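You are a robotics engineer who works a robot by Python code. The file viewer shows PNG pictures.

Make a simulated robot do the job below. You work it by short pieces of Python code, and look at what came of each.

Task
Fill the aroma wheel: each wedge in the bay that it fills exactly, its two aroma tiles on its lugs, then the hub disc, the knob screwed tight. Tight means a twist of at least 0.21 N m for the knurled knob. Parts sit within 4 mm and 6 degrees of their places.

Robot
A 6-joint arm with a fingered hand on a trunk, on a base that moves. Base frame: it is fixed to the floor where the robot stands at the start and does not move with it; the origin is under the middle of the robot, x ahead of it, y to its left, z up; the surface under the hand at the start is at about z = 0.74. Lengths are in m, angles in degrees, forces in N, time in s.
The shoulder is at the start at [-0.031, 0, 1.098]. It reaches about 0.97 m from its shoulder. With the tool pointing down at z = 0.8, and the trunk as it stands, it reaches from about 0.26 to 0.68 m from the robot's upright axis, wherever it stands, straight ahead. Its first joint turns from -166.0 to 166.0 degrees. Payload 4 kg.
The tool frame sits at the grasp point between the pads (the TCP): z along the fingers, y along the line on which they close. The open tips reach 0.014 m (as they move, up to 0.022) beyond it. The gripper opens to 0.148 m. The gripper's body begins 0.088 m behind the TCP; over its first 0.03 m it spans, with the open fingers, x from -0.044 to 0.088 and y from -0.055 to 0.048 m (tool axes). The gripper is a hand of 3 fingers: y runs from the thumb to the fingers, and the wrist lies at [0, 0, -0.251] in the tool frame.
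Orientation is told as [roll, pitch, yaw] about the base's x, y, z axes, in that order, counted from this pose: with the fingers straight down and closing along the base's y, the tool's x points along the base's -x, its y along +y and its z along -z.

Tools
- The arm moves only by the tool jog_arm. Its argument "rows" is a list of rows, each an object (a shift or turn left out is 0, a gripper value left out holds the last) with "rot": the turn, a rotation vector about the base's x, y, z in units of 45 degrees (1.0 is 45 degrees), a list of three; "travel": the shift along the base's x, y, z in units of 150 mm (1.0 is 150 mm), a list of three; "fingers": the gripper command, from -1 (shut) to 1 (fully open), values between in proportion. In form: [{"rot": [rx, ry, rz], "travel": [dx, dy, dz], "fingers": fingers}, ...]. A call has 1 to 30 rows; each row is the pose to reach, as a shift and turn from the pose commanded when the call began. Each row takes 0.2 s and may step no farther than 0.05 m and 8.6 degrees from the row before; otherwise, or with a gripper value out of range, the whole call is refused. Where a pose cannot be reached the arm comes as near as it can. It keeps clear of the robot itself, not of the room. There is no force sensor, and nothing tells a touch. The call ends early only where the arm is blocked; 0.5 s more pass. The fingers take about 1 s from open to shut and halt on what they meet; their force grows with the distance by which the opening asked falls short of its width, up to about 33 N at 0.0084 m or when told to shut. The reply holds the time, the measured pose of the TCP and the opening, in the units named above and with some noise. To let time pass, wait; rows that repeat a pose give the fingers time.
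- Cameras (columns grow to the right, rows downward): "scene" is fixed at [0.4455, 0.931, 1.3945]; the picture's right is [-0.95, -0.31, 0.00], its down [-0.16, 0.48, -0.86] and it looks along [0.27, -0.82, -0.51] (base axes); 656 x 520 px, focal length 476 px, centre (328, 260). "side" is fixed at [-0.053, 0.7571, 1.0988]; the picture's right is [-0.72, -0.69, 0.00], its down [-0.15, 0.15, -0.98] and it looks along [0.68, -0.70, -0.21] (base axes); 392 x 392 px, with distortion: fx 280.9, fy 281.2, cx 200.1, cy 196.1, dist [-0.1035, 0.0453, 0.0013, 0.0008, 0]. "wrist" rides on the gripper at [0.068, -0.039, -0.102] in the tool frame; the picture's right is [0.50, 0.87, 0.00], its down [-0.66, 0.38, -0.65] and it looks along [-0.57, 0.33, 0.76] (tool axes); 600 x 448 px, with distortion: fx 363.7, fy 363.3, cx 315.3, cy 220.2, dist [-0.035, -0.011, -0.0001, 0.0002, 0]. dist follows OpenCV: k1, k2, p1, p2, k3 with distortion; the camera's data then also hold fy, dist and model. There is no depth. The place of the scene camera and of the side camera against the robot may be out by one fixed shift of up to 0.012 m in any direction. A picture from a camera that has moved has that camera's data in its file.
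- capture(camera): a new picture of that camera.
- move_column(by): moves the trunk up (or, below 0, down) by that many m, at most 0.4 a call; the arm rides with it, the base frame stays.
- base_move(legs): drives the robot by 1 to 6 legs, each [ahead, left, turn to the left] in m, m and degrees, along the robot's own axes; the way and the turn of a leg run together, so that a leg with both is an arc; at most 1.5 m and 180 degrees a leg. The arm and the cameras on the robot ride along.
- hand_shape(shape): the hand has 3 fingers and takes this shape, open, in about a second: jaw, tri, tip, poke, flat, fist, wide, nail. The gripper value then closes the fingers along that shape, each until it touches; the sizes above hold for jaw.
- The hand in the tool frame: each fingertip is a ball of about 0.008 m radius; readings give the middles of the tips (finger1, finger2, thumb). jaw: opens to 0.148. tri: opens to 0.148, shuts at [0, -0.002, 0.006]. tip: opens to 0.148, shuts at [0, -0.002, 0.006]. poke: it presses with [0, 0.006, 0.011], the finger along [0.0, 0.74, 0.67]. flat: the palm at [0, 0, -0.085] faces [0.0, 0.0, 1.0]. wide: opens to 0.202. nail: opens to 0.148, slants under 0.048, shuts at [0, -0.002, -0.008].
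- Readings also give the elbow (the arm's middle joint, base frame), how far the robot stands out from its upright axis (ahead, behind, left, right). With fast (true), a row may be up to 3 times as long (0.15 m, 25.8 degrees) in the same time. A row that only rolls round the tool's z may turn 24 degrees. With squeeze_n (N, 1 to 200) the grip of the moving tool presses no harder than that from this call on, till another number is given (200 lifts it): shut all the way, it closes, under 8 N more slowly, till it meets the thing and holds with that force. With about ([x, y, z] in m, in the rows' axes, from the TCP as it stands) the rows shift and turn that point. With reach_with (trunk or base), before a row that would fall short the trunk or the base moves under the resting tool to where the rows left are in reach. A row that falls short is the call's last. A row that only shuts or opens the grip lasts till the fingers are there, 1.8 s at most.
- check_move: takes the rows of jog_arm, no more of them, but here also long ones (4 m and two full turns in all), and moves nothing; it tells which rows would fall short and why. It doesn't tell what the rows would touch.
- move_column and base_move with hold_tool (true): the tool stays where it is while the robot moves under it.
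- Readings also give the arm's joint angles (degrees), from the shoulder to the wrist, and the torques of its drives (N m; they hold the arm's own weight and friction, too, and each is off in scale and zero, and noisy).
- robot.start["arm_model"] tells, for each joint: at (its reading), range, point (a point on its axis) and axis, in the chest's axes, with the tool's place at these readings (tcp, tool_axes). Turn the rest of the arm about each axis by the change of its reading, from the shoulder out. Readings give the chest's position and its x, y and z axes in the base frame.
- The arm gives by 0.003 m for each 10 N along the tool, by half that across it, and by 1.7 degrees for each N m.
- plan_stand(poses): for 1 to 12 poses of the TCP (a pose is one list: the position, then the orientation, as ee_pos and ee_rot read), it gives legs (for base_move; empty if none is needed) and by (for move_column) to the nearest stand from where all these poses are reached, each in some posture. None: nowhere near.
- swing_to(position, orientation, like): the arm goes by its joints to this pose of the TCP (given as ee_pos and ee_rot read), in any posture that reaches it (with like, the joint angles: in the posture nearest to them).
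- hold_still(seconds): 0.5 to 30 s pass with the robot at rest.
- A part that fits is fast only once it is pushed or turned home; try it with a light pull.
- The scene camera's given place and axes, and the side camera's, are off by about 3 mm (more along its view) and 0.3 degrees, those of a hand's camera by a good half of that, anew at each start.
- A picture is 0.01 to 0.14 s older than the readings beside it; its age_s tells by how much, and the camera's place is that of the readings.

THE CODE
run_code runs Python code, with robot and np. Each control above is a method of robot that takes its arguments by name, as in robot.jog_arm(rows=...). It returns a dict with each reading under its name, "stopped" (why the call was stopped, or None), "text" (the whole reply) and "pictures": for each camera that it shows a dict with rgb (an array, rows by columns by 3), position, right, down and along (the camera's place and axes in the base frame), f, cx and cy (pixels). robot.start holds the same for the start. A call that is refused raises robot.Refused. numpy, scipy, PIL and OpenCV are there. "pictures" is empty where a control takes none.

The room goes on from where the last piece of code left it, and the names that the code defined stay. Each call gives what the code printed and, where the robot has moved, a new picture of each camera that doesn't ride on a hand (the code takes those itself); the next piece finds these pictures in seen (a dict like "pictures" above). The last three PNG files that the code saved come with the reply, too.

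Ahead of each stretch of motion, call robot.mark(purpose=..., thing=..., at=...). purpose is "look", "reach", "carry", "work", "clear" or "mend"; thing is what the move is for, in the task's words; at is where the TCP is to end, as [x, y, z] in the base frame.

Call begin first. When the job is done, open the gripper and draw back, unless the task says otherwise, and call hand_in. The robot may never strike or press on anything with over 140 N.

Request:
begin()

```text
The code runs in /workdir/runs/start0.
time: 0.0
ee_pos: [0.4107, 0.0175, 1.0117]
ee_rot: [0.0, 0.1, 0.0]
grip_width: 0.1481
shape: jaw
fingertips: [[0.0708, 0.0412, 0.0057], [-0.071, 0.0409, 0.0056], [0.0002, -0.0821, 0.0054]]
joint angles: [-2.5, 8.2, 0.0, 111.1, -0.5, 51.8, -87.3]
joint torques: [-1.91, -12.81, 0.16, -5.66, -0.16, -0.01, 0.32]
elbow: [0.1133, 0.002, 1.4447]
trunk travel left (down, up): [-0.25, 0.067]
robot x, y, heading: [-0.0009, -0.0029, -0.1]
stands out: [0.493, 0.293, 0.334, 0.26]
chest position: [-0.06, -0.0001, 1.1035]
chest axes: [[0.988, 0.0, -0.1541], [0.0, 1.0, 0.0], [0.1541, 0.0, 0.988]]
at 0 s; pictures: scene, side
```

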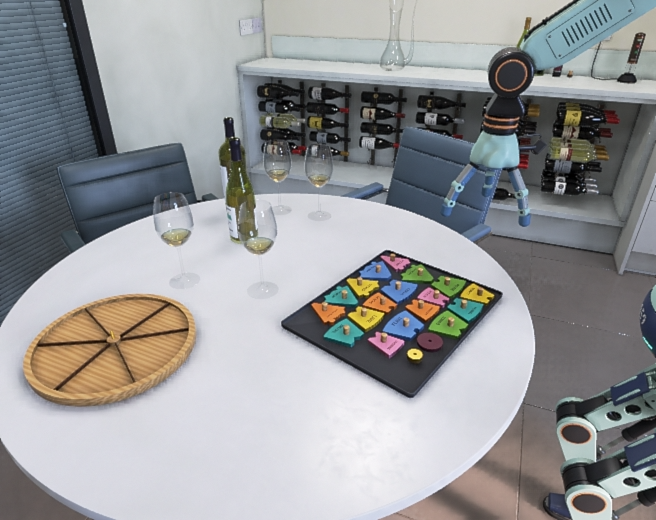

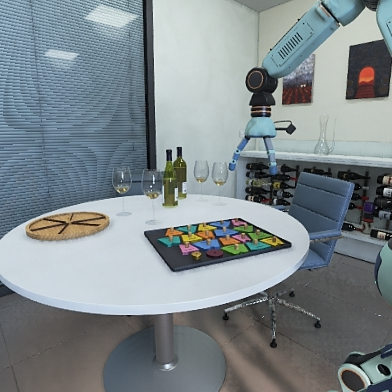

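```python
import numpy as np, cv2, os
from PIL import Image
print(robot.start.keys())
for k,v in robot.start.items():
    if k not in('pictures',): print(k, v)
for k,p in robot.start['pictures'].items():
    print(k,{a:b for a,b in p.items() if a!='rgb'})
w=robot.capture(camera='wrist')
print(w['text'])
p=w['pictures']['wrist']
print({a:b for a,b in p.items() if a!='rgb'})
Image.fromarray(p['rgb']).resize((1200,896),Image.LANCZOS).save('w0.png')
s=robot.start['pictures']['scene']['rgb']
Image.fromarray(s[230:410,270:520]).resize((1250,900),Image.LANCZOS).save('s_tray.png')
Image.fromarray(s[280:420,10:210]).resize((1200,840),Image.LANCZOS).save('s_wheel.png')
print([x for x in dir(robot) if not x.startswith('_')])
```

```text
dict_keys(['stopped', 'text', 'time', 'ee_pos', 'ee_rot', 'grip_width', 'shape', 'fingertips', 'joint angles', 'joint torques', 'elbow', 'trunk travel left (down, up)', 'robot x, y, heading', 'stands out', 'chest position', 'chest axes', 'pictures', 'arm_model'])
stopped None
text time: 0.0
ee_pos: [0.4107, 0.0175, 1.0117]
ee_rot: [0.0, 0.1, 0.0]
grip_width: 0.1481
shape: jaw
fingertips: [[0.0708, 0.0412, 0.0057], [-0.071, 0.0409, 0.0056], [0.0002, -0.0821, 0.0054]]
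joint angles: [-2.5, 8.2, 0.0, 111.1, -0.5, 51.8, -87.3]
joint torques: [-1.91, -12.81, 0.16, -5.66, -0.16, -0.01, 0.32]
elbow: [0.1133, 0.002, 1.4447]
trunk travel left (down, up): [-0.25, 0.067]
robot x, y, heading: [-0.0009, -0.0029, -0.1]
stands out: [0.493, 0.293, 0.334, 0.26]
chest position: [-0.06, -0.0001, 1.1035]
chest axes: [[0.988, 0.0, -0.1541], [0.0, 1.0, 0.0], [0.1541, 0.0, 0.988]]
time 0.0
ee_pos [0.4107, 0.0175, 1.0117]
ee_rot [0.0, 0.1, 0.0]
grip_width 0.1481
shape jaw
fingertips [[0.0708, 0.0412, 0.0057], [-0.071, 0.0409, 0.0056], [0.0002, -0.0821, 0.0054]]
joint angles [-2.5, 8.2, 0.0, 111.1, -0.5, 51.8, -87.3]
joint torques [-1.91, -12.81, 0.16, -5.66, -0.16, -0.01, 0.32]
elbow [0.1133, 0.002, 1.4447]
trunk travel left (down, up) [-0.25, 0.067]
robot x, y, heading [-0.0009, -0.0029, -0.1]
stands out [0.493, 0.293, 0.334, 0.26]
chest position [-0.06, -0.0001, 1.1035]
chest axes [[0.988, 0.0, -0.1541], [0.0, 1.0, 0.0], [0.1541, 0.0, 0.988]]
arm_model {'at': [-2.46, 8.22, 0.0, 111.07, -0.48, 51.84, -87.27], 'range': [[-164.0, 164.0], [-84.0, 118.0], [0.0, 0.0], [2.0, 147.0], [-164.0, 164.0], [-115.0, 115.0], [-172.0, 172.0]], 'point': [[0.03, 0.0, -0.1675], [0.03, 0.0, 0.0], [0.046, 0.0007, 0.1112], [0.1211, 0.0039, 0.3651], [0.236, 0.0089, 0.3442], [0.4408, 0.0177, 0.2292], [0.4516, 0.0177, 0.16]], 'axis': [[0.0, 0.0, -1.0], [-0.043, 0.9991, 0.0], [0.0, 0.0, 0.0], [-0.043, 0.9991, 0.0], [0.8713, 0.0375, -0.4893], [-0.0471, 0.9989, -0.0073], [0.1542, 0.0, -0.988]], 'slides': [False, False, False, False, False, False, False], 'tcp': [0.4794, 0.0177, -0.0185], 'tool_axes': [[-0.988, -0.0001, -0.1542], [-0.0001, 1.0, 0.0], [0.1542, 0.0, -0.988]]}
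scene {'position': array([0.4455, 0.931 , 1.3945]), 'right': array([-0.9512, -0.3085,  0.    ]), 'down': array([-0.1568,  0.4834, -0.8612]), 'along': array([ 0.2657, -0.8192, -0.5082]), 'f': 475.6, 'cx': 328.0, 'cy': 260.0, 'age_s': 0.122}
wrist {'position': array([ 0.3428, -0.02  ,  1.1132]), 'right': array([-5.001e-01,  8.659e-01,  2.000e-04]), 'down': array([0.6551, 0.3782, 0.6541]), 'along': array([ 0.5663,  0.3273, -0.7564]), 'f': 363.7, 'cx': 315.3, 'cy': 220.2, 'fy': 363.3, 'dist': array([-0.035 , -0.011 , -0.0001,  0.0002,  0.    ]), 'model': 'radial', 'age_s': 0.114}
side {'position': array([-0.053 ,  0.7571,  1.0988]), 'right': array([-0.7193, -0.6947,  0.    ]), 'down': array([-0.1464,  0.1516, -0.9775]), 'along': array([ 0.6791, -0.7031, -0.2107]), 'f': 280.9, 'cx': 200.1, 'cy': 196.1, 'fy': 281.2, 'dist': array([-0.1035,  0.0453,  0.0013,  0.0008,  0.    ]), 'model': 'radial', 'age_s': 0.14}
taken
{'position': array([ 0.3428, -0.02  ,  1.1132]), 'right': array([-5.001e-01,  8.659e-01,  2.000e-04]), 'down': array([0.6551, 0.3782, 0.6541]), 'along': array([ 0.5663,  0.3273, -0.7564]), 'f': 363.7, 'cx': 315.3, 'cy': 220.2, 'fy': 363.3, 'dist': array([-0.035 , -0.011 , -0.0001,  0.0002,  0.    ]), 'model': 'radial', 'age_s': 0.114}
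['Refused', 'start']
at 0 s; pictures: w0.png, s_tray.png, s_wheel.png
```

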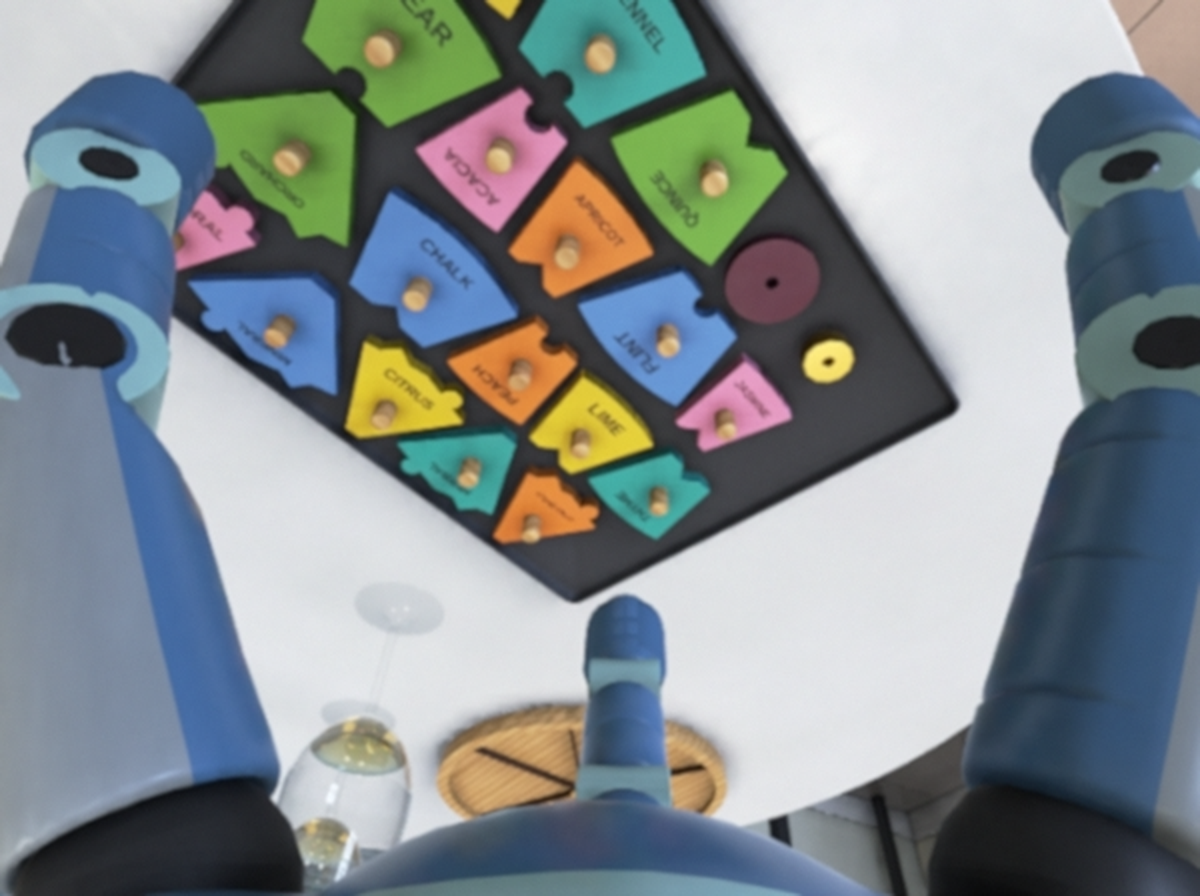

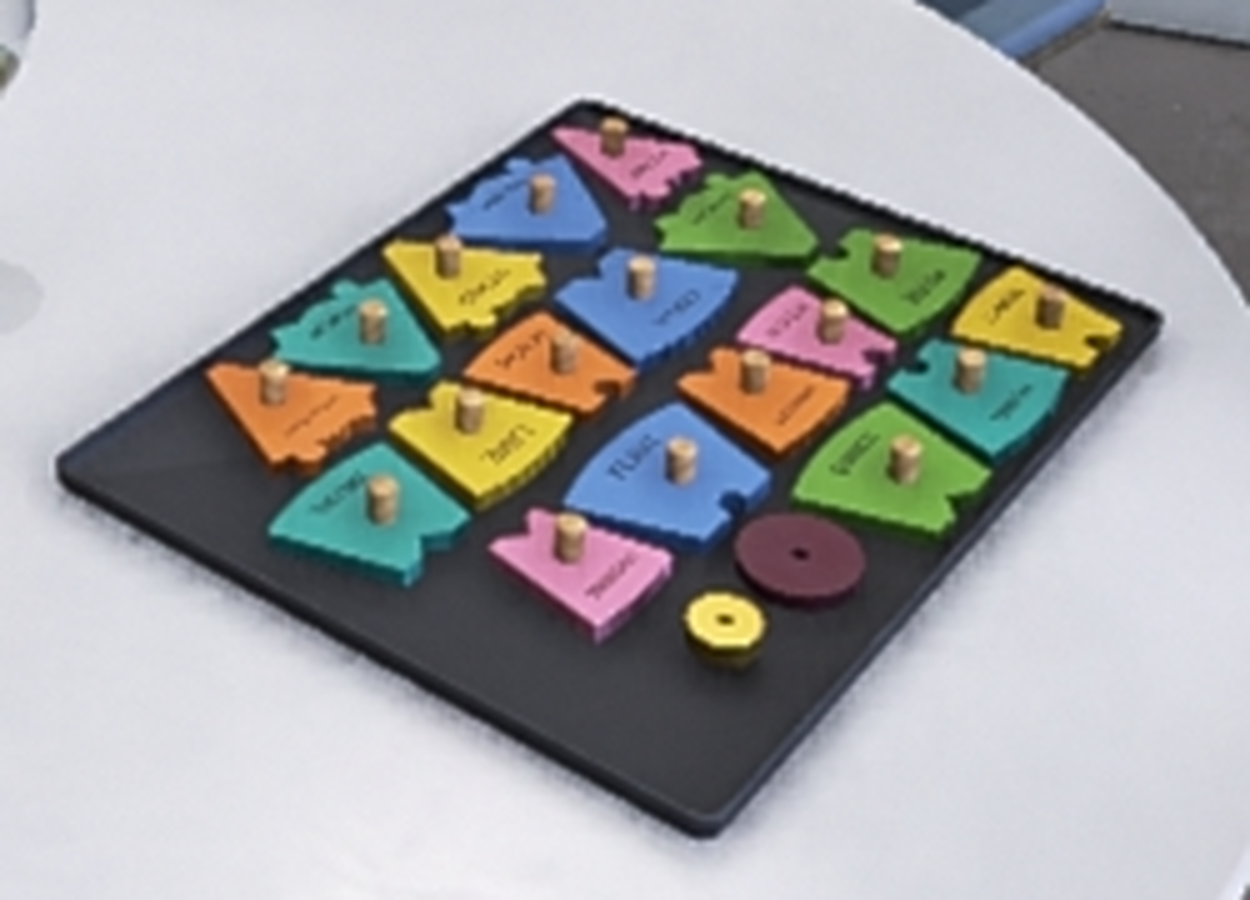

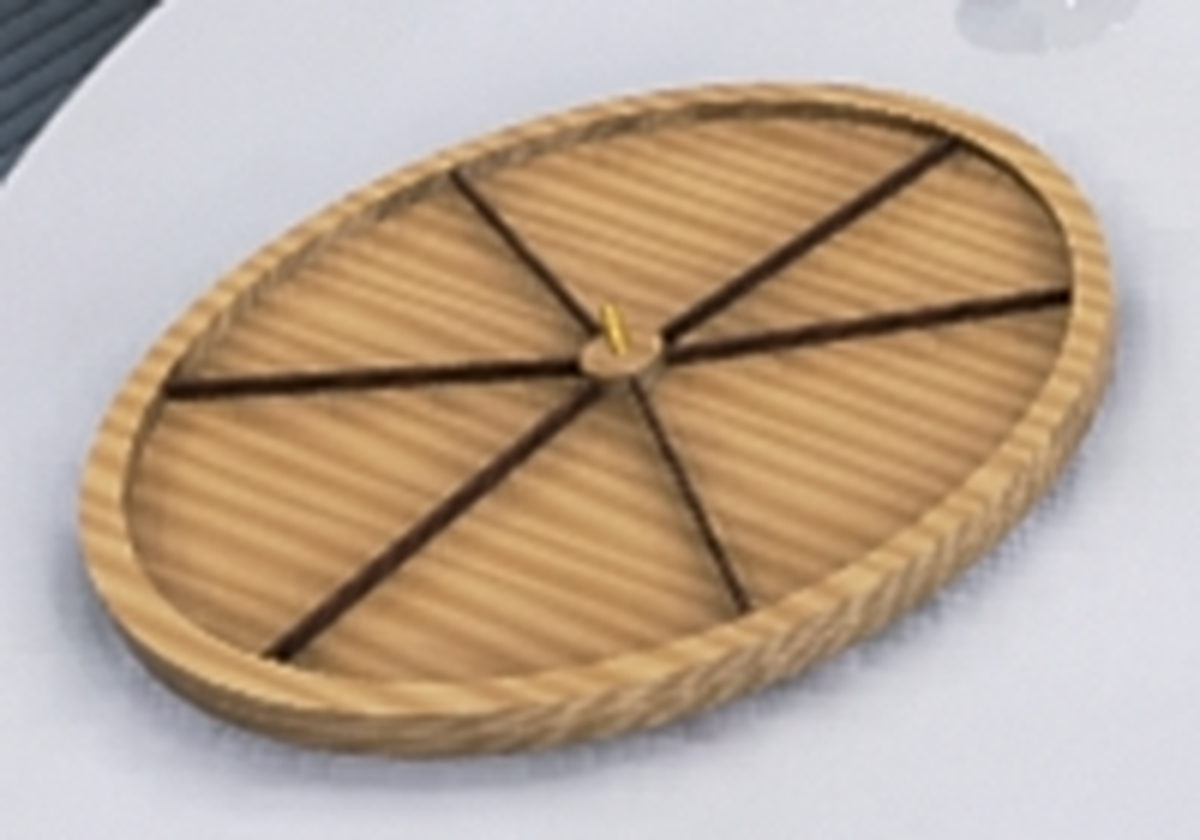

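```python
def cam_R(p): return np.array([p['right'],p['down'],p['along']])
def proj(p,X):
    X=np.asarray(X,float)
    c=(X-p['position'])@cam_R(p).T
    x=c[...,0]/c[...,2]; y=c[...,1]/c[...,2]
    if 'dist' in p and p['dist'] is not None:
        k1,k2,p1,p2,k3=p['dist']; r2=x*x+y*y
        rad=1+k1*r2+k2*r2*r2+k3*r2**3
        x,y=x*rad+2*p1*x*y+p2*(r2+2*x*x), y*rad+p1*(r2+2*y*y)+2*p2*x*y
    return np.stack([p['f']*x+p['cx'],p.get('fy',p['f'])*y+p['cy']],-1)
def ray(p,uv):
    uv=np.asarray(uv,float)
    x=(uv[...,0]-p['cx'])/p['f']; y=(uv[...,1]-p['cy'])/p.get('fy',p['f'])
    if 'dist' in p and p['dist'] is not None:
        k1,k2,p1,p2,k3=p['dist']; x0,y0=x.copy(),y.copy()
        for i in range(20):
            r2=x*x+y*y; rad=1+k1*r2+k2*r2*r2+k3*r2**3
            x,y=(x0-(2*p1*x*y+p2*(r2+2*x*x)))/rad,(y0-(p1*(r2+2*y*y)+2*p2*x*y))/rad
    d=np.stack([x,y,np.ones_like(x)],-1)@cam_R(p)
    return d/np.linalg.norm(d,axis=-1,keepdims=True)
def unproj(p,uv,z):
    d=ray(p,uv); t=(z-p['position'][2])/d[...,2]
    return p['position']+d*t[...,None]
def topview(p,cx,cy,half,z,res=0.0005,img=None):
    # picture: up = +x, left = +y
    n=int(2*half/res)
    xs=cx+half-(np.arange(n)+0.5)*res; ys=cy+half-(np.arange(n)+0.5)*res
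    X,Y=np.meshgrid(xs,ys,indexing='ij')
    P=np.stack([X,Y,np.full_like(X,z)],-1)
    uv=proj(p,P).astype(np.float32)
    im=p['rgb'] if img is None else img
    return cv2.remap(im,uv[...,0],uv[...,1],cv2.INTER_CUBIC)
def multi(cam,n=6):
    ps=[robot.capture(camera=cam)['pictures'][cam] for i in range(n)]
    q=dict(ps[-1]); q['rgb']=np.clip(np.mean([a['rgb'].astype(float) for a in ps],0)+0.5,0,255).astype(np.uint8)
    for k in ('position','right','down','along'): q[k]=np.mean([a[k] for a in ps],0)
    return q
S0=multi('scene',8); D0=multi('side',8); W0=multi('wrist',8)
print(unproj(S0,[113,340],0.76),unproj(S0,[390,320],0.75))
c=unproj(S0,[113,340],0.76)
Image.fromarray(topview(S0,c[0],c[1],0.2,0.76,0.0004)).save('a.png')
Image.fromarray(topview(S0,0.52,0.0,0.25,0.752,0.0005)).save('b.png')
Image.fromarray(topview(W0,0.52,0.0,0.25,0.752,0.0005)).save('c.png')
```

```text
[1.09580142 0.34958114 0.76      ] [0.57288446 0.09677259 0.75      ]
at 0 s; pictures: a.png, b.png, c.png
```

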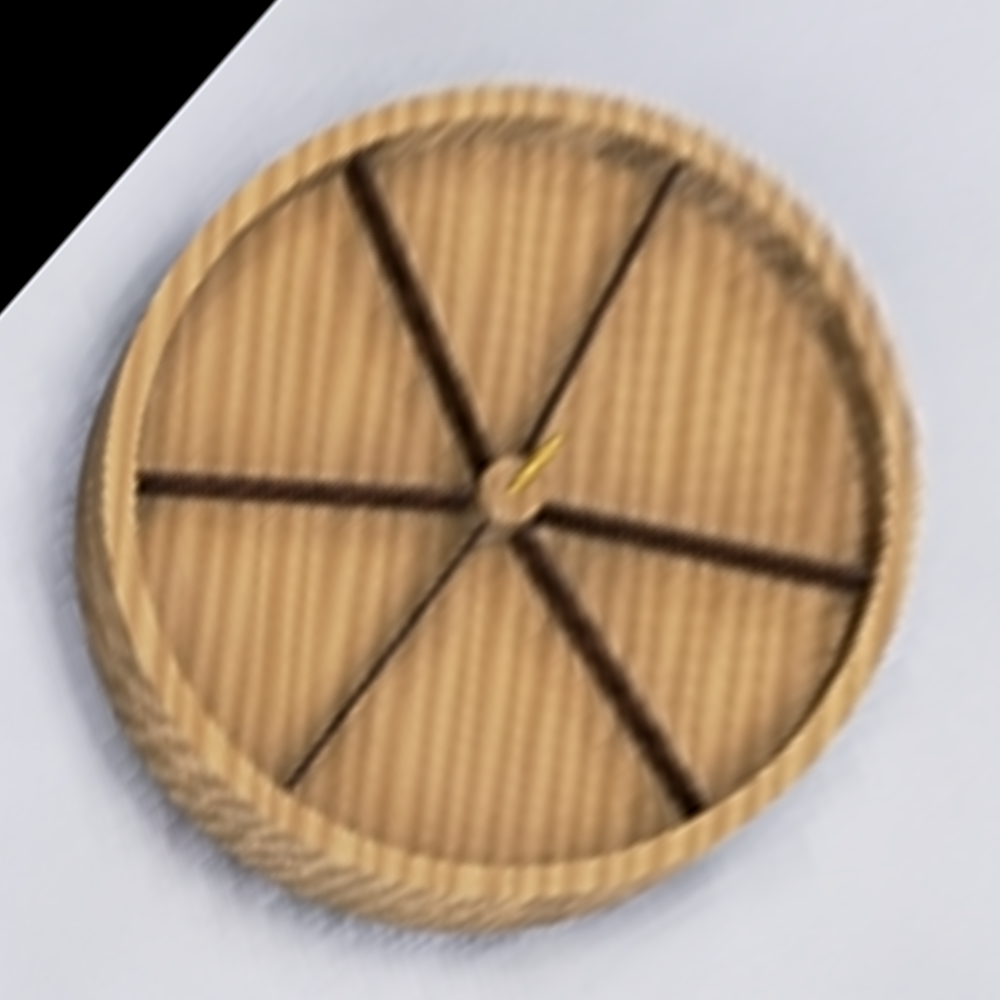

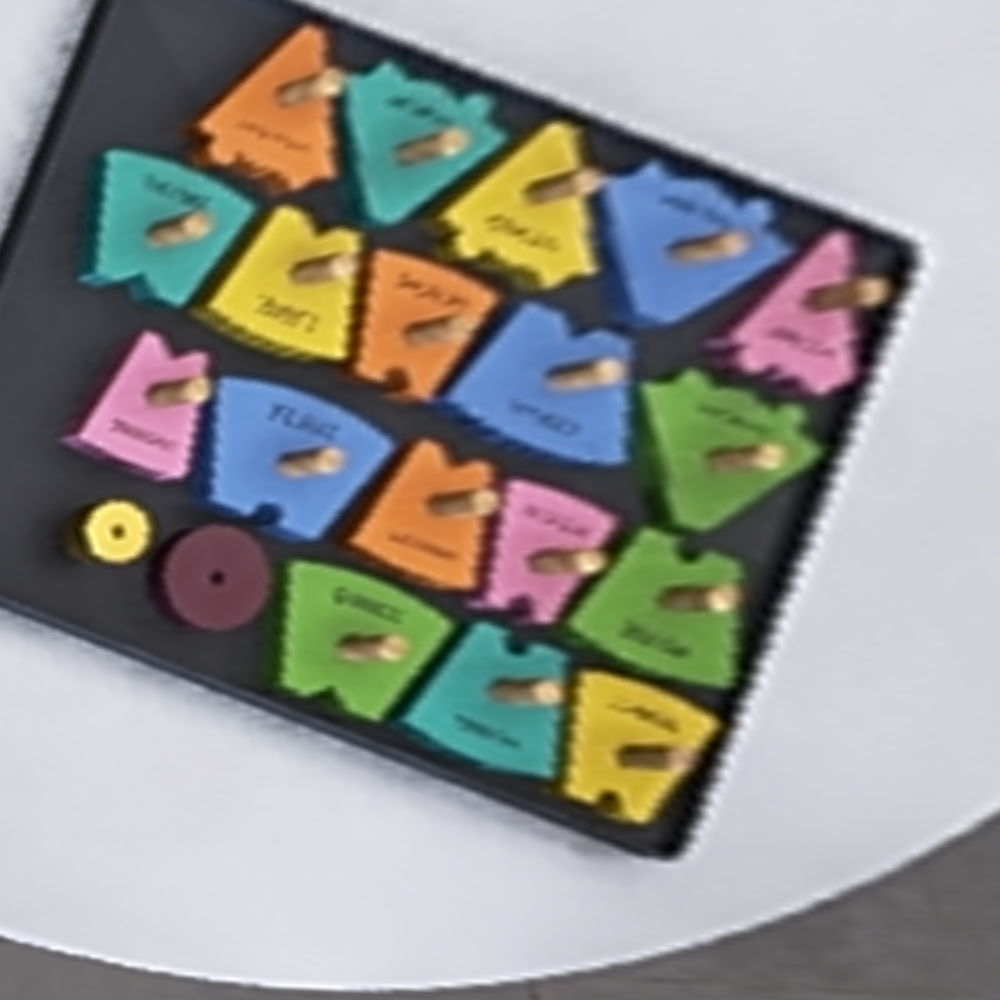

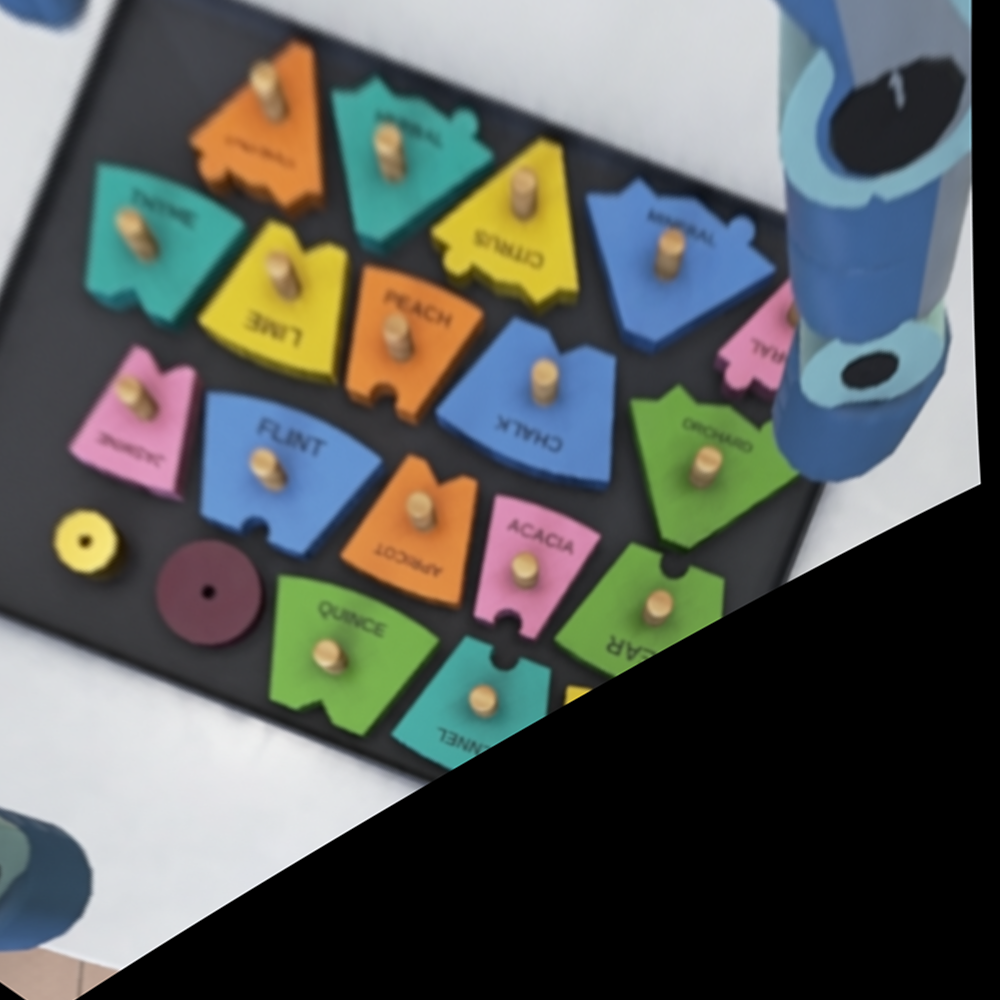

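```python
tv=topview(S0,0.7,0.2,1.0,0.74,0.002)
for x in np.arange(-0.2,1.8,0.2):
    r=int((0.7+1.0-x)/0.002); cv2.line(tv,(0,r),(999,r),(255,0,0),1); cv2.putText(tv,f"x{x:.1f}",(0,r-2),0,0.4,(255,255,0),1)
for y in np.arange(-0.8,1.3,0.2):
    c_=int((0.2+1.0-y)/0.002); cv2.line(tv,(c_,0),(c_,999),(255,0,0),1); cv2.putText(tv,f"y{y:.1f}",(c_+2,12),0,0.4,(255,255,0),1)
Image.fromarray(tv).save('a.png')
tv=topview(D0,0.7,0.2,1.0,0.74,0.002)
Image.fromarray(tv).save('b.png')
Image.fromarray(S0['rgb']).resize((1312,1040),Image.LANCZOS).save('c.png')
for poses in ([[1.1,0.35,0.8,0,0,0]],[[1.1,0.35,0.8,0,0,0],[0.57,0.1,0.8,0,0,0]],[[1.2,0.35,0.8,0,0,0],[1.1,0.25,0.8,0,0,0],[0.4,-0.06,0.8,0,0,0],[0.73,0.14,0.8,0,0,0],[0.63,-0.15,0.8,0,0,0]]):
    r=robot.plan_stand(poses=poses); print(r)
```

```text
{'stopped': None, 'text': 'legs: [[0.825, 0.825, 0.0]]\nby: 0.0', 'legs': [[0.825, 0.825, 0.0]], 'by': 0.0, 'pictures': {}}
{'stopped': None, 'text': 'legs: [[0.675, 0.675, 0.0], [0.0, 0.0, -30.0]]\nby: -0.2', 'legs': [[0.675, 0.675, 0.0], [0.0, 0.0, -30.0]], 'by': -0.2, 'pictures': {}}
{'stopped': None, 'text': 'legs: None\nby: None', 'legs': None, 'by': None, 'pictures': {}}
at 0 s; pictures: scene, side, a.png, b.png, c.png
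```

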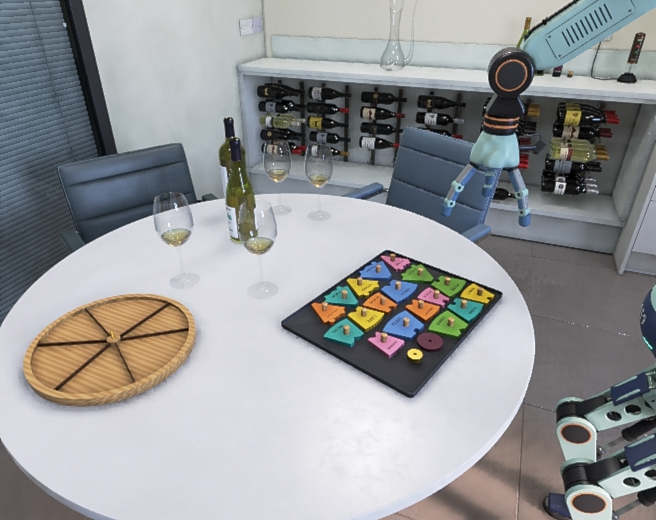

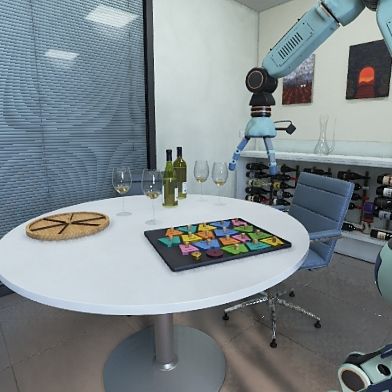

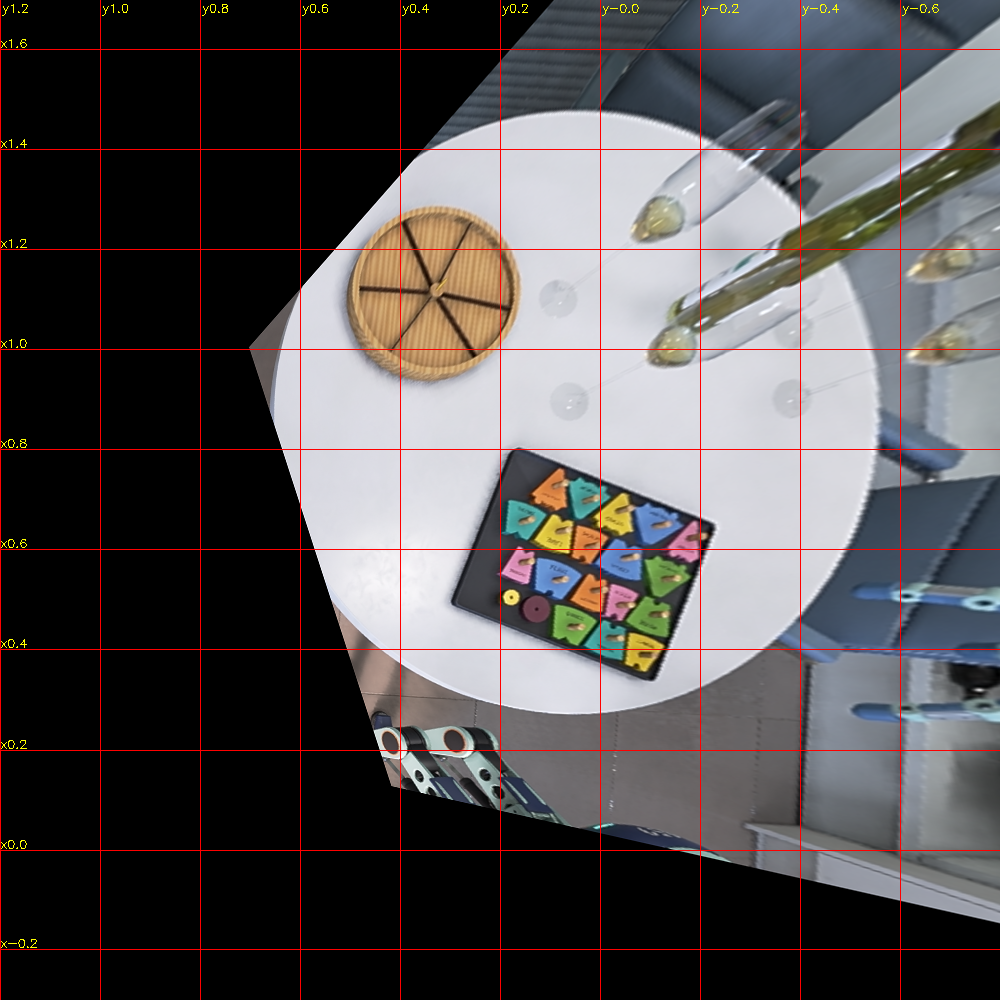

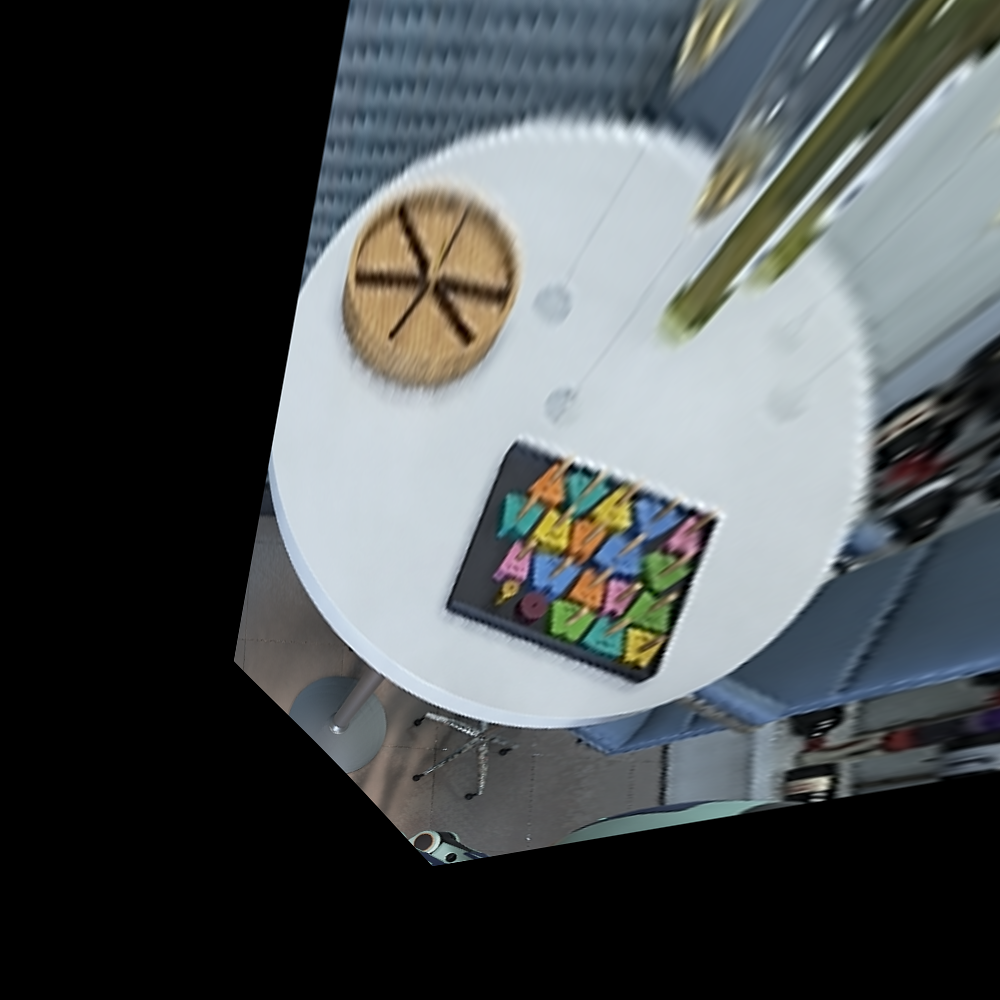

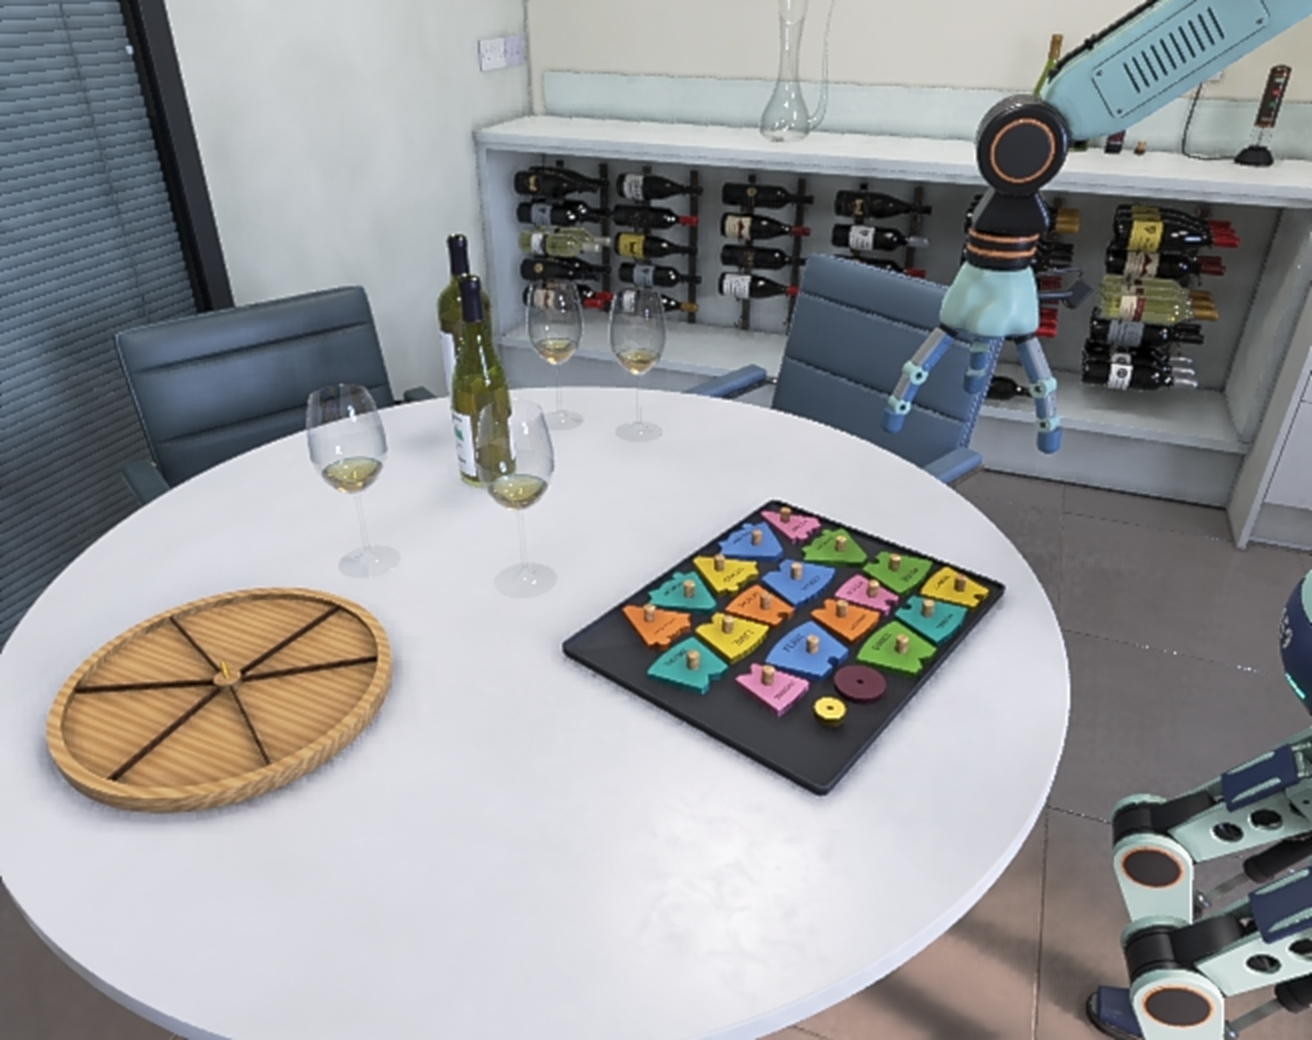

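```python
ee=np.array(robot.start['ee_pos'])
def chk(P,rot=(0,0,0)):
    r=robot.check_move(rows=[{'travel':list((np.array(P)-ee)/0.15),'rot':list(np.array(rot)/45)}])
    return r['text']
for x in (0.66,0.68,0.70,0.72,0.75,0.78,0.82,0.86):
    print(x,chk([x,0,0.78]))
for x in (0.68,0.70,0.72,0.75,0.78,0.82,0.86):
    print(x,robot.plan_stand(poses=[[x,0,0.78,0,0,0]])['text'].replace('\n',' '))
# table edge fit
pts=[(534,350),(520,290),(480,248),(420,216),(350,198),(290,193),(200,201),(130,222),(60,259),(10,308),(20,464),(70,504),(400,508),(470,463),(520,400)]
P=unproj(S0,pts,0.74)
A=np.c_[2*P[:,0],2*P[:,1],np.ones(len(P))]; b=(P[:,:2]**2).sum(1); s=np.linalg.lstsq(A,b,rcond=None)[0]
print(s[:2],np.sqrt(s[2]+s[0]**2+s[1]**2))
for uv in [(641,320),(650,290),(650,350),(575,432),(556,410),(585,503),(545,505),(655,372)]:
    d=ray(S0,uv)
    print(uv,[np.round(S0['position']+d*(y-S0['position'][1])/d[1],3) for y in (0.1,0,-0.1)])
for uv in [(375,270),(385,240),(385,305),(352,375),(338,378),(391,348)]:
    d=ray(D0,uv)
    print('side',uv,[np.round(D0['position']+d*(y-D0['position'][1])/d[1],3) for y in (0.1,0,-0.1)])
```

```text
0.66 every row is in reach
fingertips at the last pose, as now bent (base frame): [[0.589, 0.041, 0.773], [0.731, 0.041, 0.773], [0.66, -0.082, 0.773]]
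0.68 every row is in reach
fingertips at the last pose, as now bent (base frame): [[0.609, 0.041, 0.773], [0.751, 0.041, 0.773], [0.68, -0.082, 0.773]]
0.7 would fall short: row 1 (row 1: the arm is stretched; short by 0.011 m and 0.0 degrees; the last pose is in reach with the trunk moved by 0.05 m; with reach_with the robot looks for a place from which the rows are in reach)
fingertips at the last pose, as now bent (base frame): [[0.629, 0.041, 0.773], [0.771, 0.041, 0.773], [0.7, -0.082, 0.773]]
0.72 would fall short: row 1 (row 1: the arm is stretched; short by 0.035 m and 0.0 degrees; no clear posture reaches the last pose from here; it does with the base 0.1 m ahead and 0.0 to the left; it does with the tool turned by [0.0, -30.0, 0.0] degrees about the base axes; with reach_with the robot looks for a place from which the rows are in reach)
fingertips at the last pose, as now bent (base frame): [[0.649, 0.041, 0.773], [0.791, 0.041, 0.773], [0.72, -0.082, 0.773]]
0.75 would fall short: row 1 (row 1: the arm is stretched; short by 0.069 m and 0.0 degrees; no clear posture reaches the last pose from here; it does with the base 0.2 m ahead and 0.0 to the left; it does with the tool turned by [0.0, -30.0, 0.0] degrees about the base axes; with reach_with the robot looks for a place from which the rows are in reach)
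fingertips at the last pose, as now bent (base frame): [[0.679, 0.041, 0.773], [0.821, 0.041, 0.773], [0.75, -0.082, 0.773]]
0.78 would fall short: row 1 (row 1: the arm is stretched; short by 0.104 m and 0.0 degrees; no clear posture reaches the last pose from here; it does with the base 0.2 m ahead and 0.0 to the left; with reach_with the robot looks for a place from which the rows are in reach)
fingertips at the last pose, as now bent (base frame): [[0.709, 0.041, 0.773], [0.851, 0.041, 0.773], [0.78, -0.082, 0.773]]
0.82 would fall short: row 1 (row 1: the arm is stretched; short by 0.147 m and 0.0 degrees; no clear posture reaches the last pose from here; it does with the base 0.2 m ahead and 0.0 to the left; with reach_with the robot looks for a place from which the rows are in reach)
fingertips at the last pose, as now bent (base frame): [[0.749, 0.041, 0.773], [0.891, 0.041, 0.773], [0.82, -0.082, 0.773]]
0.86 would fall short: row 1 (row 1: the arm is stretched; short by 0.189 m and 0.0 degrees; no clear posture reaches the last pose from here; it does with the base 0.3 m ahead and 0.0 to the left; with reach_with the robot looks for a place from which the rows are in reach)
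fingertips at the last pose, as now bent (base frame): [[0.789, 0.041, 0.773], [0.931, 0.041, 0.773], [0.86, -0.082, 0.773]]
0.68 legs: [[0.15, 0.0, 0.0]] by: 0.0
0.7 legs: [[0.15, 0.0, 0.0]] by: 0.0
0.72 legs: [[0.225, -0.15, 0.0]] by: 0.0
0.75 legs: [[0.225, -0.15, 0.0]] by: 0.0
0.78 legs: [[0.225, 0.0, 0.0]] by: -0.2
0.82 legs: [[0.3, -0.225, 0.0]] by: -0.2
0.86 legs: [[0.3, -0.225, 0.0]] by: -0.2
[0.87723397 0.04993522] 0.6060598308548454
(641, 320) [array([0.117, 0.1  , 0.861]), array([0.077, 0.   , 0.797]), array([ 0.038, -0.1  ,  0.733])]
(650, 290) [array([0.122, 0.1  , 0.926]), array([0.083, 0.   , 0.87 ]), array([ 0.044, -0.1  ,  0.813])]
(650, 350) [array([0.084, 0.1  , 0.799]), array([0.04 , 0.   , 0.727]), array([-0.004, -0.1  ,  0.656])]
(575, 432) [array([0.151, 0.1  , 0.548]), array([ 0.116, -0.   ,  0.446]), array([ 0.08 , -0.1  ,  0.344])]
(556, 410) [array([0.201, 0.1  , 0.599]), array([0.171, 0.   , 0.503]), array([ 0.142, -0.1  ,  0.408])]
(585, 503) [array([0.076, 0.1  , 0.328]), array([0.032, 0.   , 0.2  ]), array([-0.013, -0.1  ,  0.071])]
(545, 505) [array([0.154, 0.1  , 0.282]), array([0.119, 0.   , 0.148]), array([ 0.084, -0.1  ,  0.014])]
(655, 372) [array([0.06 , 0.1  , 0.751]), array([0.014, 0.   , 0.673]), array([-0.032, -0.1  ,  0.596])]
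side (375, 270) [array([0.05 , 0.1  , 0.817]), array([0.065, 0.   , 0.774]), array([ 0.081, -0.1  ,  0.731])]
side (385, 240) [array([0.04 , 0.1  , 0.889]), array([0.054, 0.   , 0.857]), array([ 0.068, -0.1  ,  0.825])]
side (385, 305) [array([0.02 , 0.1  , 0.743]), array([0.031, 0.   , 0.689]), array([ 0.042, -0.1  ,  0.635])]
side (352, 375) [array([0.06 , 0.1  , 0.529]), array([0.078, 0.   , 0.442]), array([ 0.095, -0.1  ,  0.356])]
side (338, 378) [array([0.09 , 0.1  , 0.499]), array([0.112, 0.   , 0.408]), array([ 0.134, -0.1  ,  0.317])]
side (391, 348) [array([-0.006,  0.1  ,  0.647]), array([0.002, 0.   , 0.578]), array([ 0.009, -0.1  ,  0.509])]
at 0 s; pictures: scene, side
```

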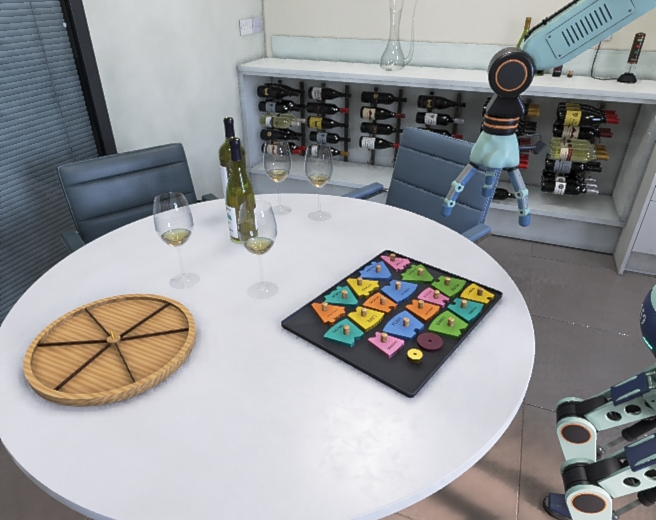

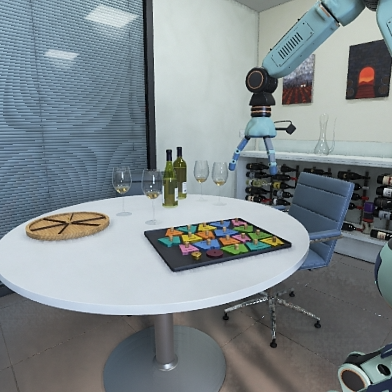

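```python
import time
for i in range(5):
    r=robot.capture(camera='wrist'); p=r['pictures']['wrist']; print(r.keys(),p['position'],p['along'],p['right'],p['age_s'])
Image.fromarray(W0['rgb'][0:310,70:490]).resize((1680,1240),Image.BICUBIC).save('a.png')
Image.fromarray(W0['rgb'][250:448,300:600]).resize((1200,792),Image.BICUBIC).save('b.png')
print(unproj(D0,[[0,295],[100,290],[20,391],[240,312],[320,325]],0.0))
print(unproj(W0,[[390,415],[440,400],[455,440],[480,370],[599,0],[599,100]],0.0))
print(os.cpu_count())
```

```text
dict_keys(['stopped', 'text', 'taken', 'pictures']) [ 0.3428 -0.02    1.1132] [ 0.5663  0.3273 -0.7564] [-5.001e-01  8.659e-01  2.000e-04] 0.114
dict_keys(['stopped', 'text', 'taken', 'pictures']) [ 0.3428 -0.02    1.1132] [ 0.5663  0.3273 -0.7564] [-5.001e-01  8.659e-01  2.000e-04] 0.114
dict_keys(['stopped', 'text', 'taken', 'pictures']) [ 0.3428 -0.02    1.1132] [ 0.5663  0.3273 -0.7564] [-5.001e-01  8.659e-01  2.000e-04] 0.114
dict_keys(['stopped', 'text', 'taken', 'pictures']) [ 0.3428 -0.02    1.1132] [ 0.5663  0.3273 -0.7564] [-5.001e-01  8.659e-01  2.000e-04] 0.114
dict_keys(['stopped', 'text', 'taken', 'pictures']) [ 0.3428 -0.02    1.1132] [ 0.5663  0.3273 -0.7564] [-5.001e-01  8.659e-01  2.000e-04] 0.114
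[[ 2.18572122  0.51597634  0.        ]
 [ 1.74657555 -0.04604151  0.        ]
 [ 1.20374878  0.61656573  0.        ]
 [ 0.85712779 -0.55324317  0.        ]
 [ 0.42375838 -0.77240242  0.        ]]
[[2.61453267 1.95949248 0.        ]
 [2.21988651 2.1097379  0.        ]
 [2.79668109 2.83274011 0.        ]
 [1.75188936 2.01904452 0.        ]
 [0.09397898 0.73594619 0.        ]
 [0.27341327 0.99809015 0.        ]]
2
at 0 s; pictures: a.png, b.png
```

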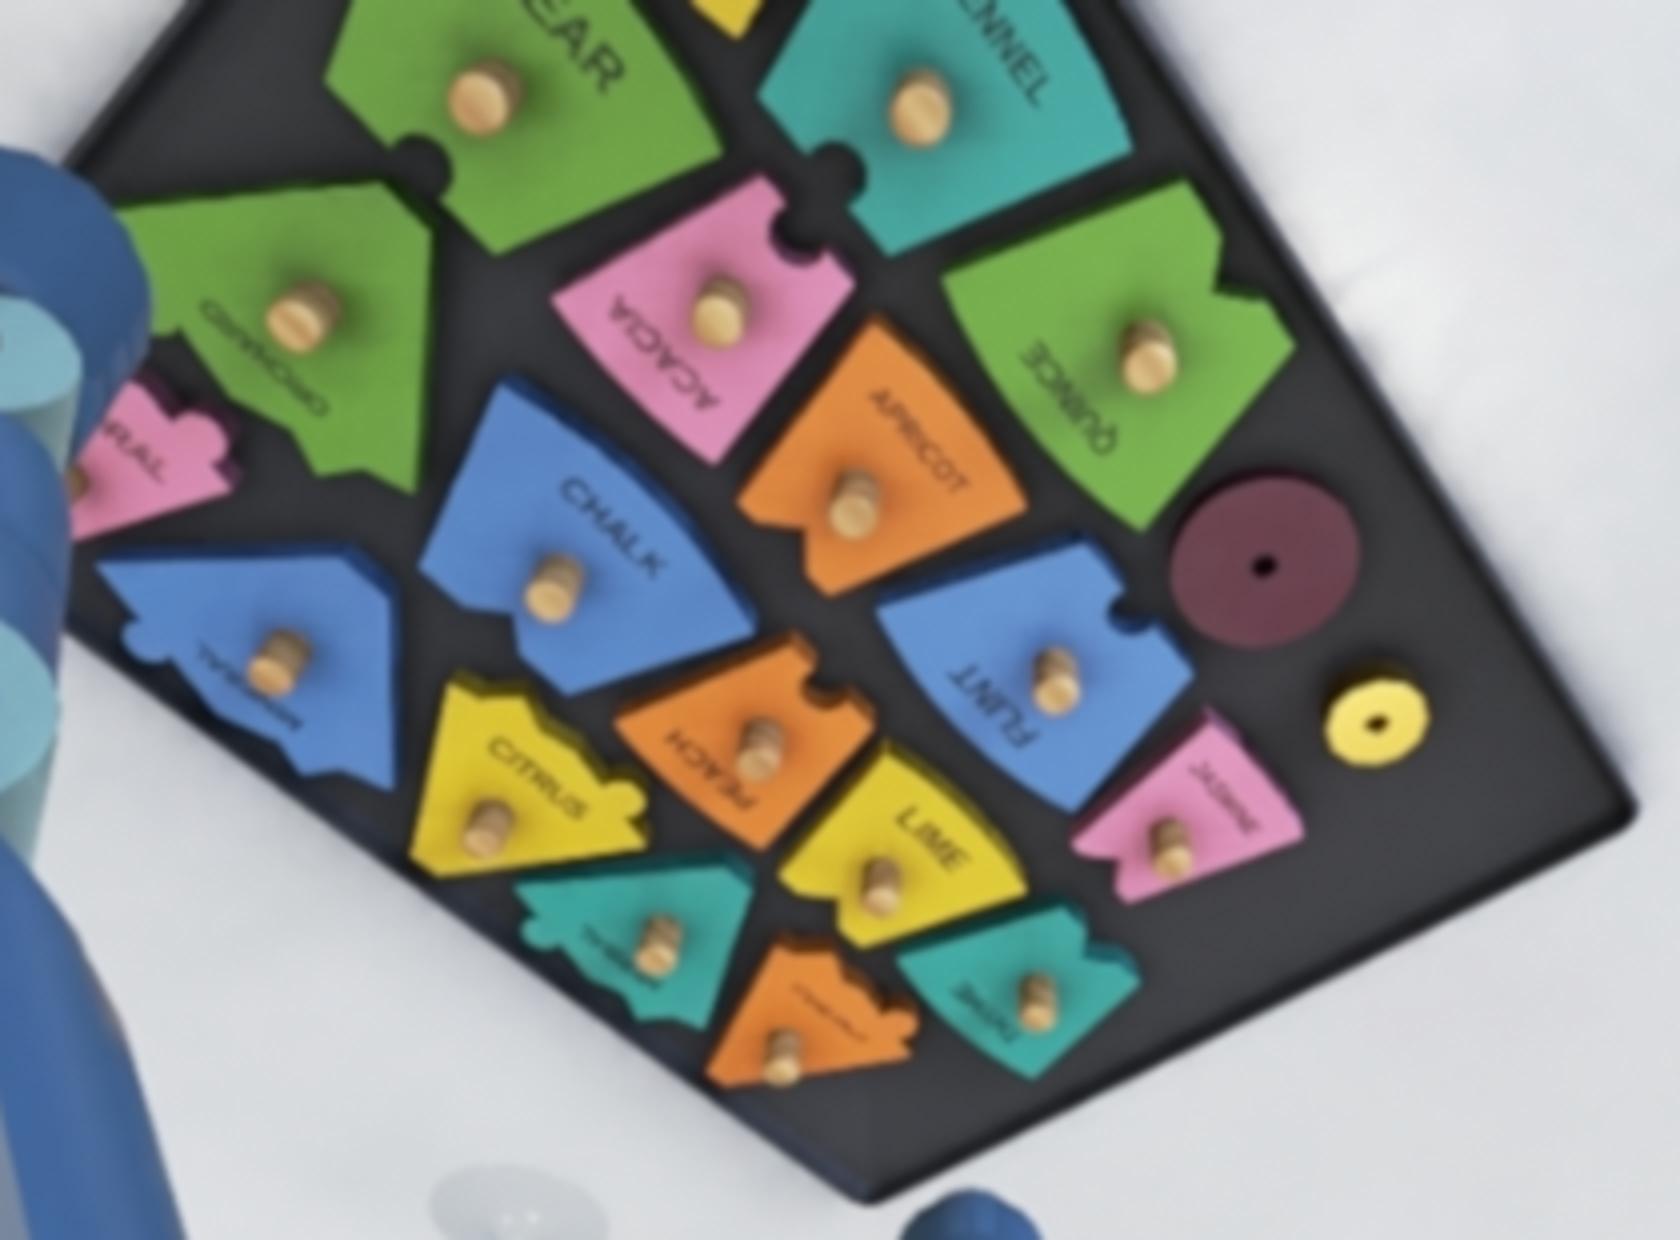

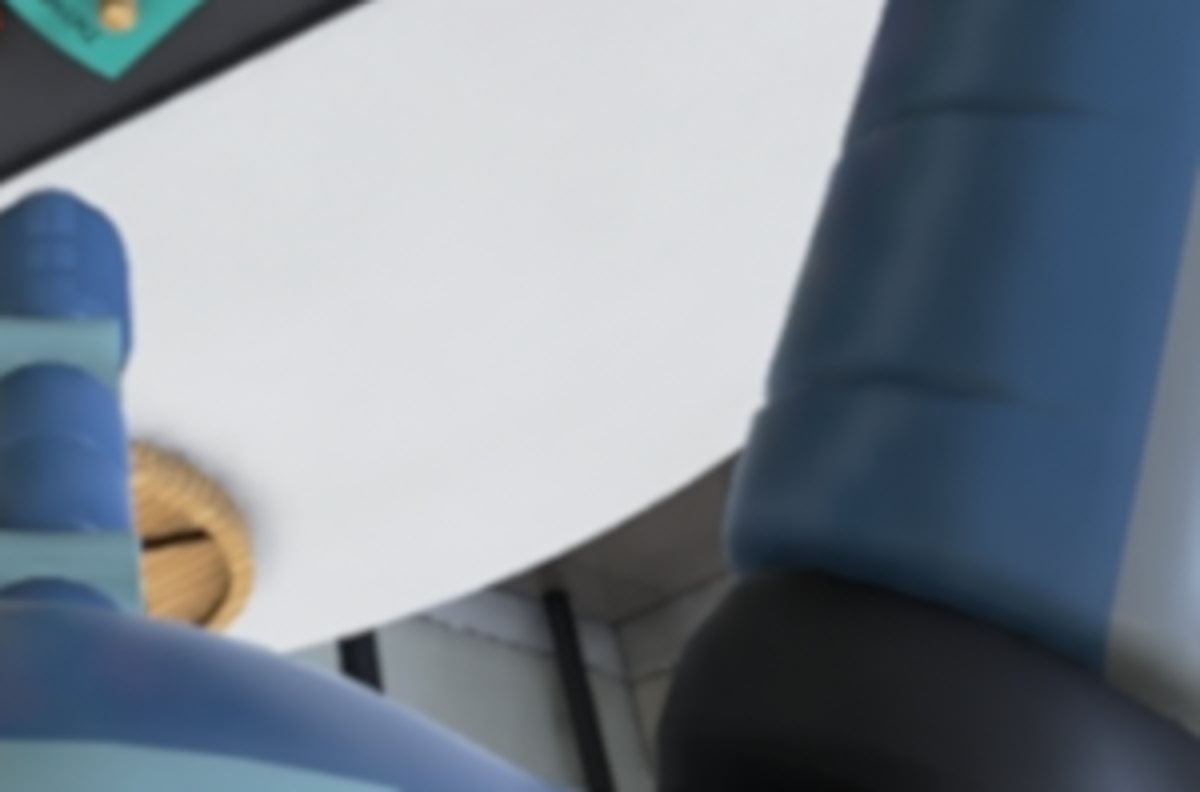

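```python
def gridview(p,cx,cy,half,z,res,step=0.02,img=None):
    tv=topview(p,cx,cy,half,z,res,img).copy(); n=tv.shape[0]
    for x in np.arange(np.ceil((cx-half)/step)*step,cx+half,step):
        r=int(round((cx+half-x)/res-0.5)); cv2.line(tv,(0,r),(12,r),(255,0,0),1); cv2.putText(tv,f"{x:.2f}",(14,r+4),0,0.4,(255,60,60),1)
    for y in np.arange(np.ceil((cy-half)/step)*step,cy+half,step):
        c_=int(round((cy+half-y)/res-0.5)); cv2.line(tv,(c_,0),(c_,12),(255,0,0),1); cv2.putText(tv,f"{y:.2f}",(c_-16,24),0,0.4,(255,60,60),1)
    return tv
Image.fromarray(gridview(W0,0.61,-0.03,0.12,0.752,0.0002)).save('a.png')
Image.fromarray(gridview(W0,0.53,0.10,0.12,0.752,0.0002)).save('b.png')
Image.fromarray(np.hstack([cv2.resize(S0['rgb'][325:370,400:450],None,fx=14,fy=14,interpolation=cv2.INTER_CUBIC),cv2.resize(D0['rgb'][240:267,188:228],(933,630),interpolation=cv2.INTER_CUBIC)])).save('c.png')
for P in ([0.7,-0.45,0.8],[0.9,0.55,0.8],[0.6,0.5,0.8],[1.2,0.45,0.8],[1.1,0.25,0.8]):
    print(P,robot.plan_stand(poses=[P+[0,0,0]])['text'].replace('\n',' '))
```

```text
[0.7, -0.45, 0.8] legs: [[0.225, -0.225, 0.0]] by: 0.0
[0.9, 0.55, 0.8] legs: [[0.375, 0.45, 0.0]] by: -0.2
[0.6, 0.5, 0.8] legs: [[0.15, 0.225, 0.0]] by: 0.0
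[1.2, 0.45, 0.8] legs: [[0.825, 0.825, 0.0]] by: 0.0
[1.1, 0.25, 0.8] legs: [[1.125, 0.825, 0.0]] by: 0.0
at 0 s; pictures: scene, side, a.png, b.png, c.png
```

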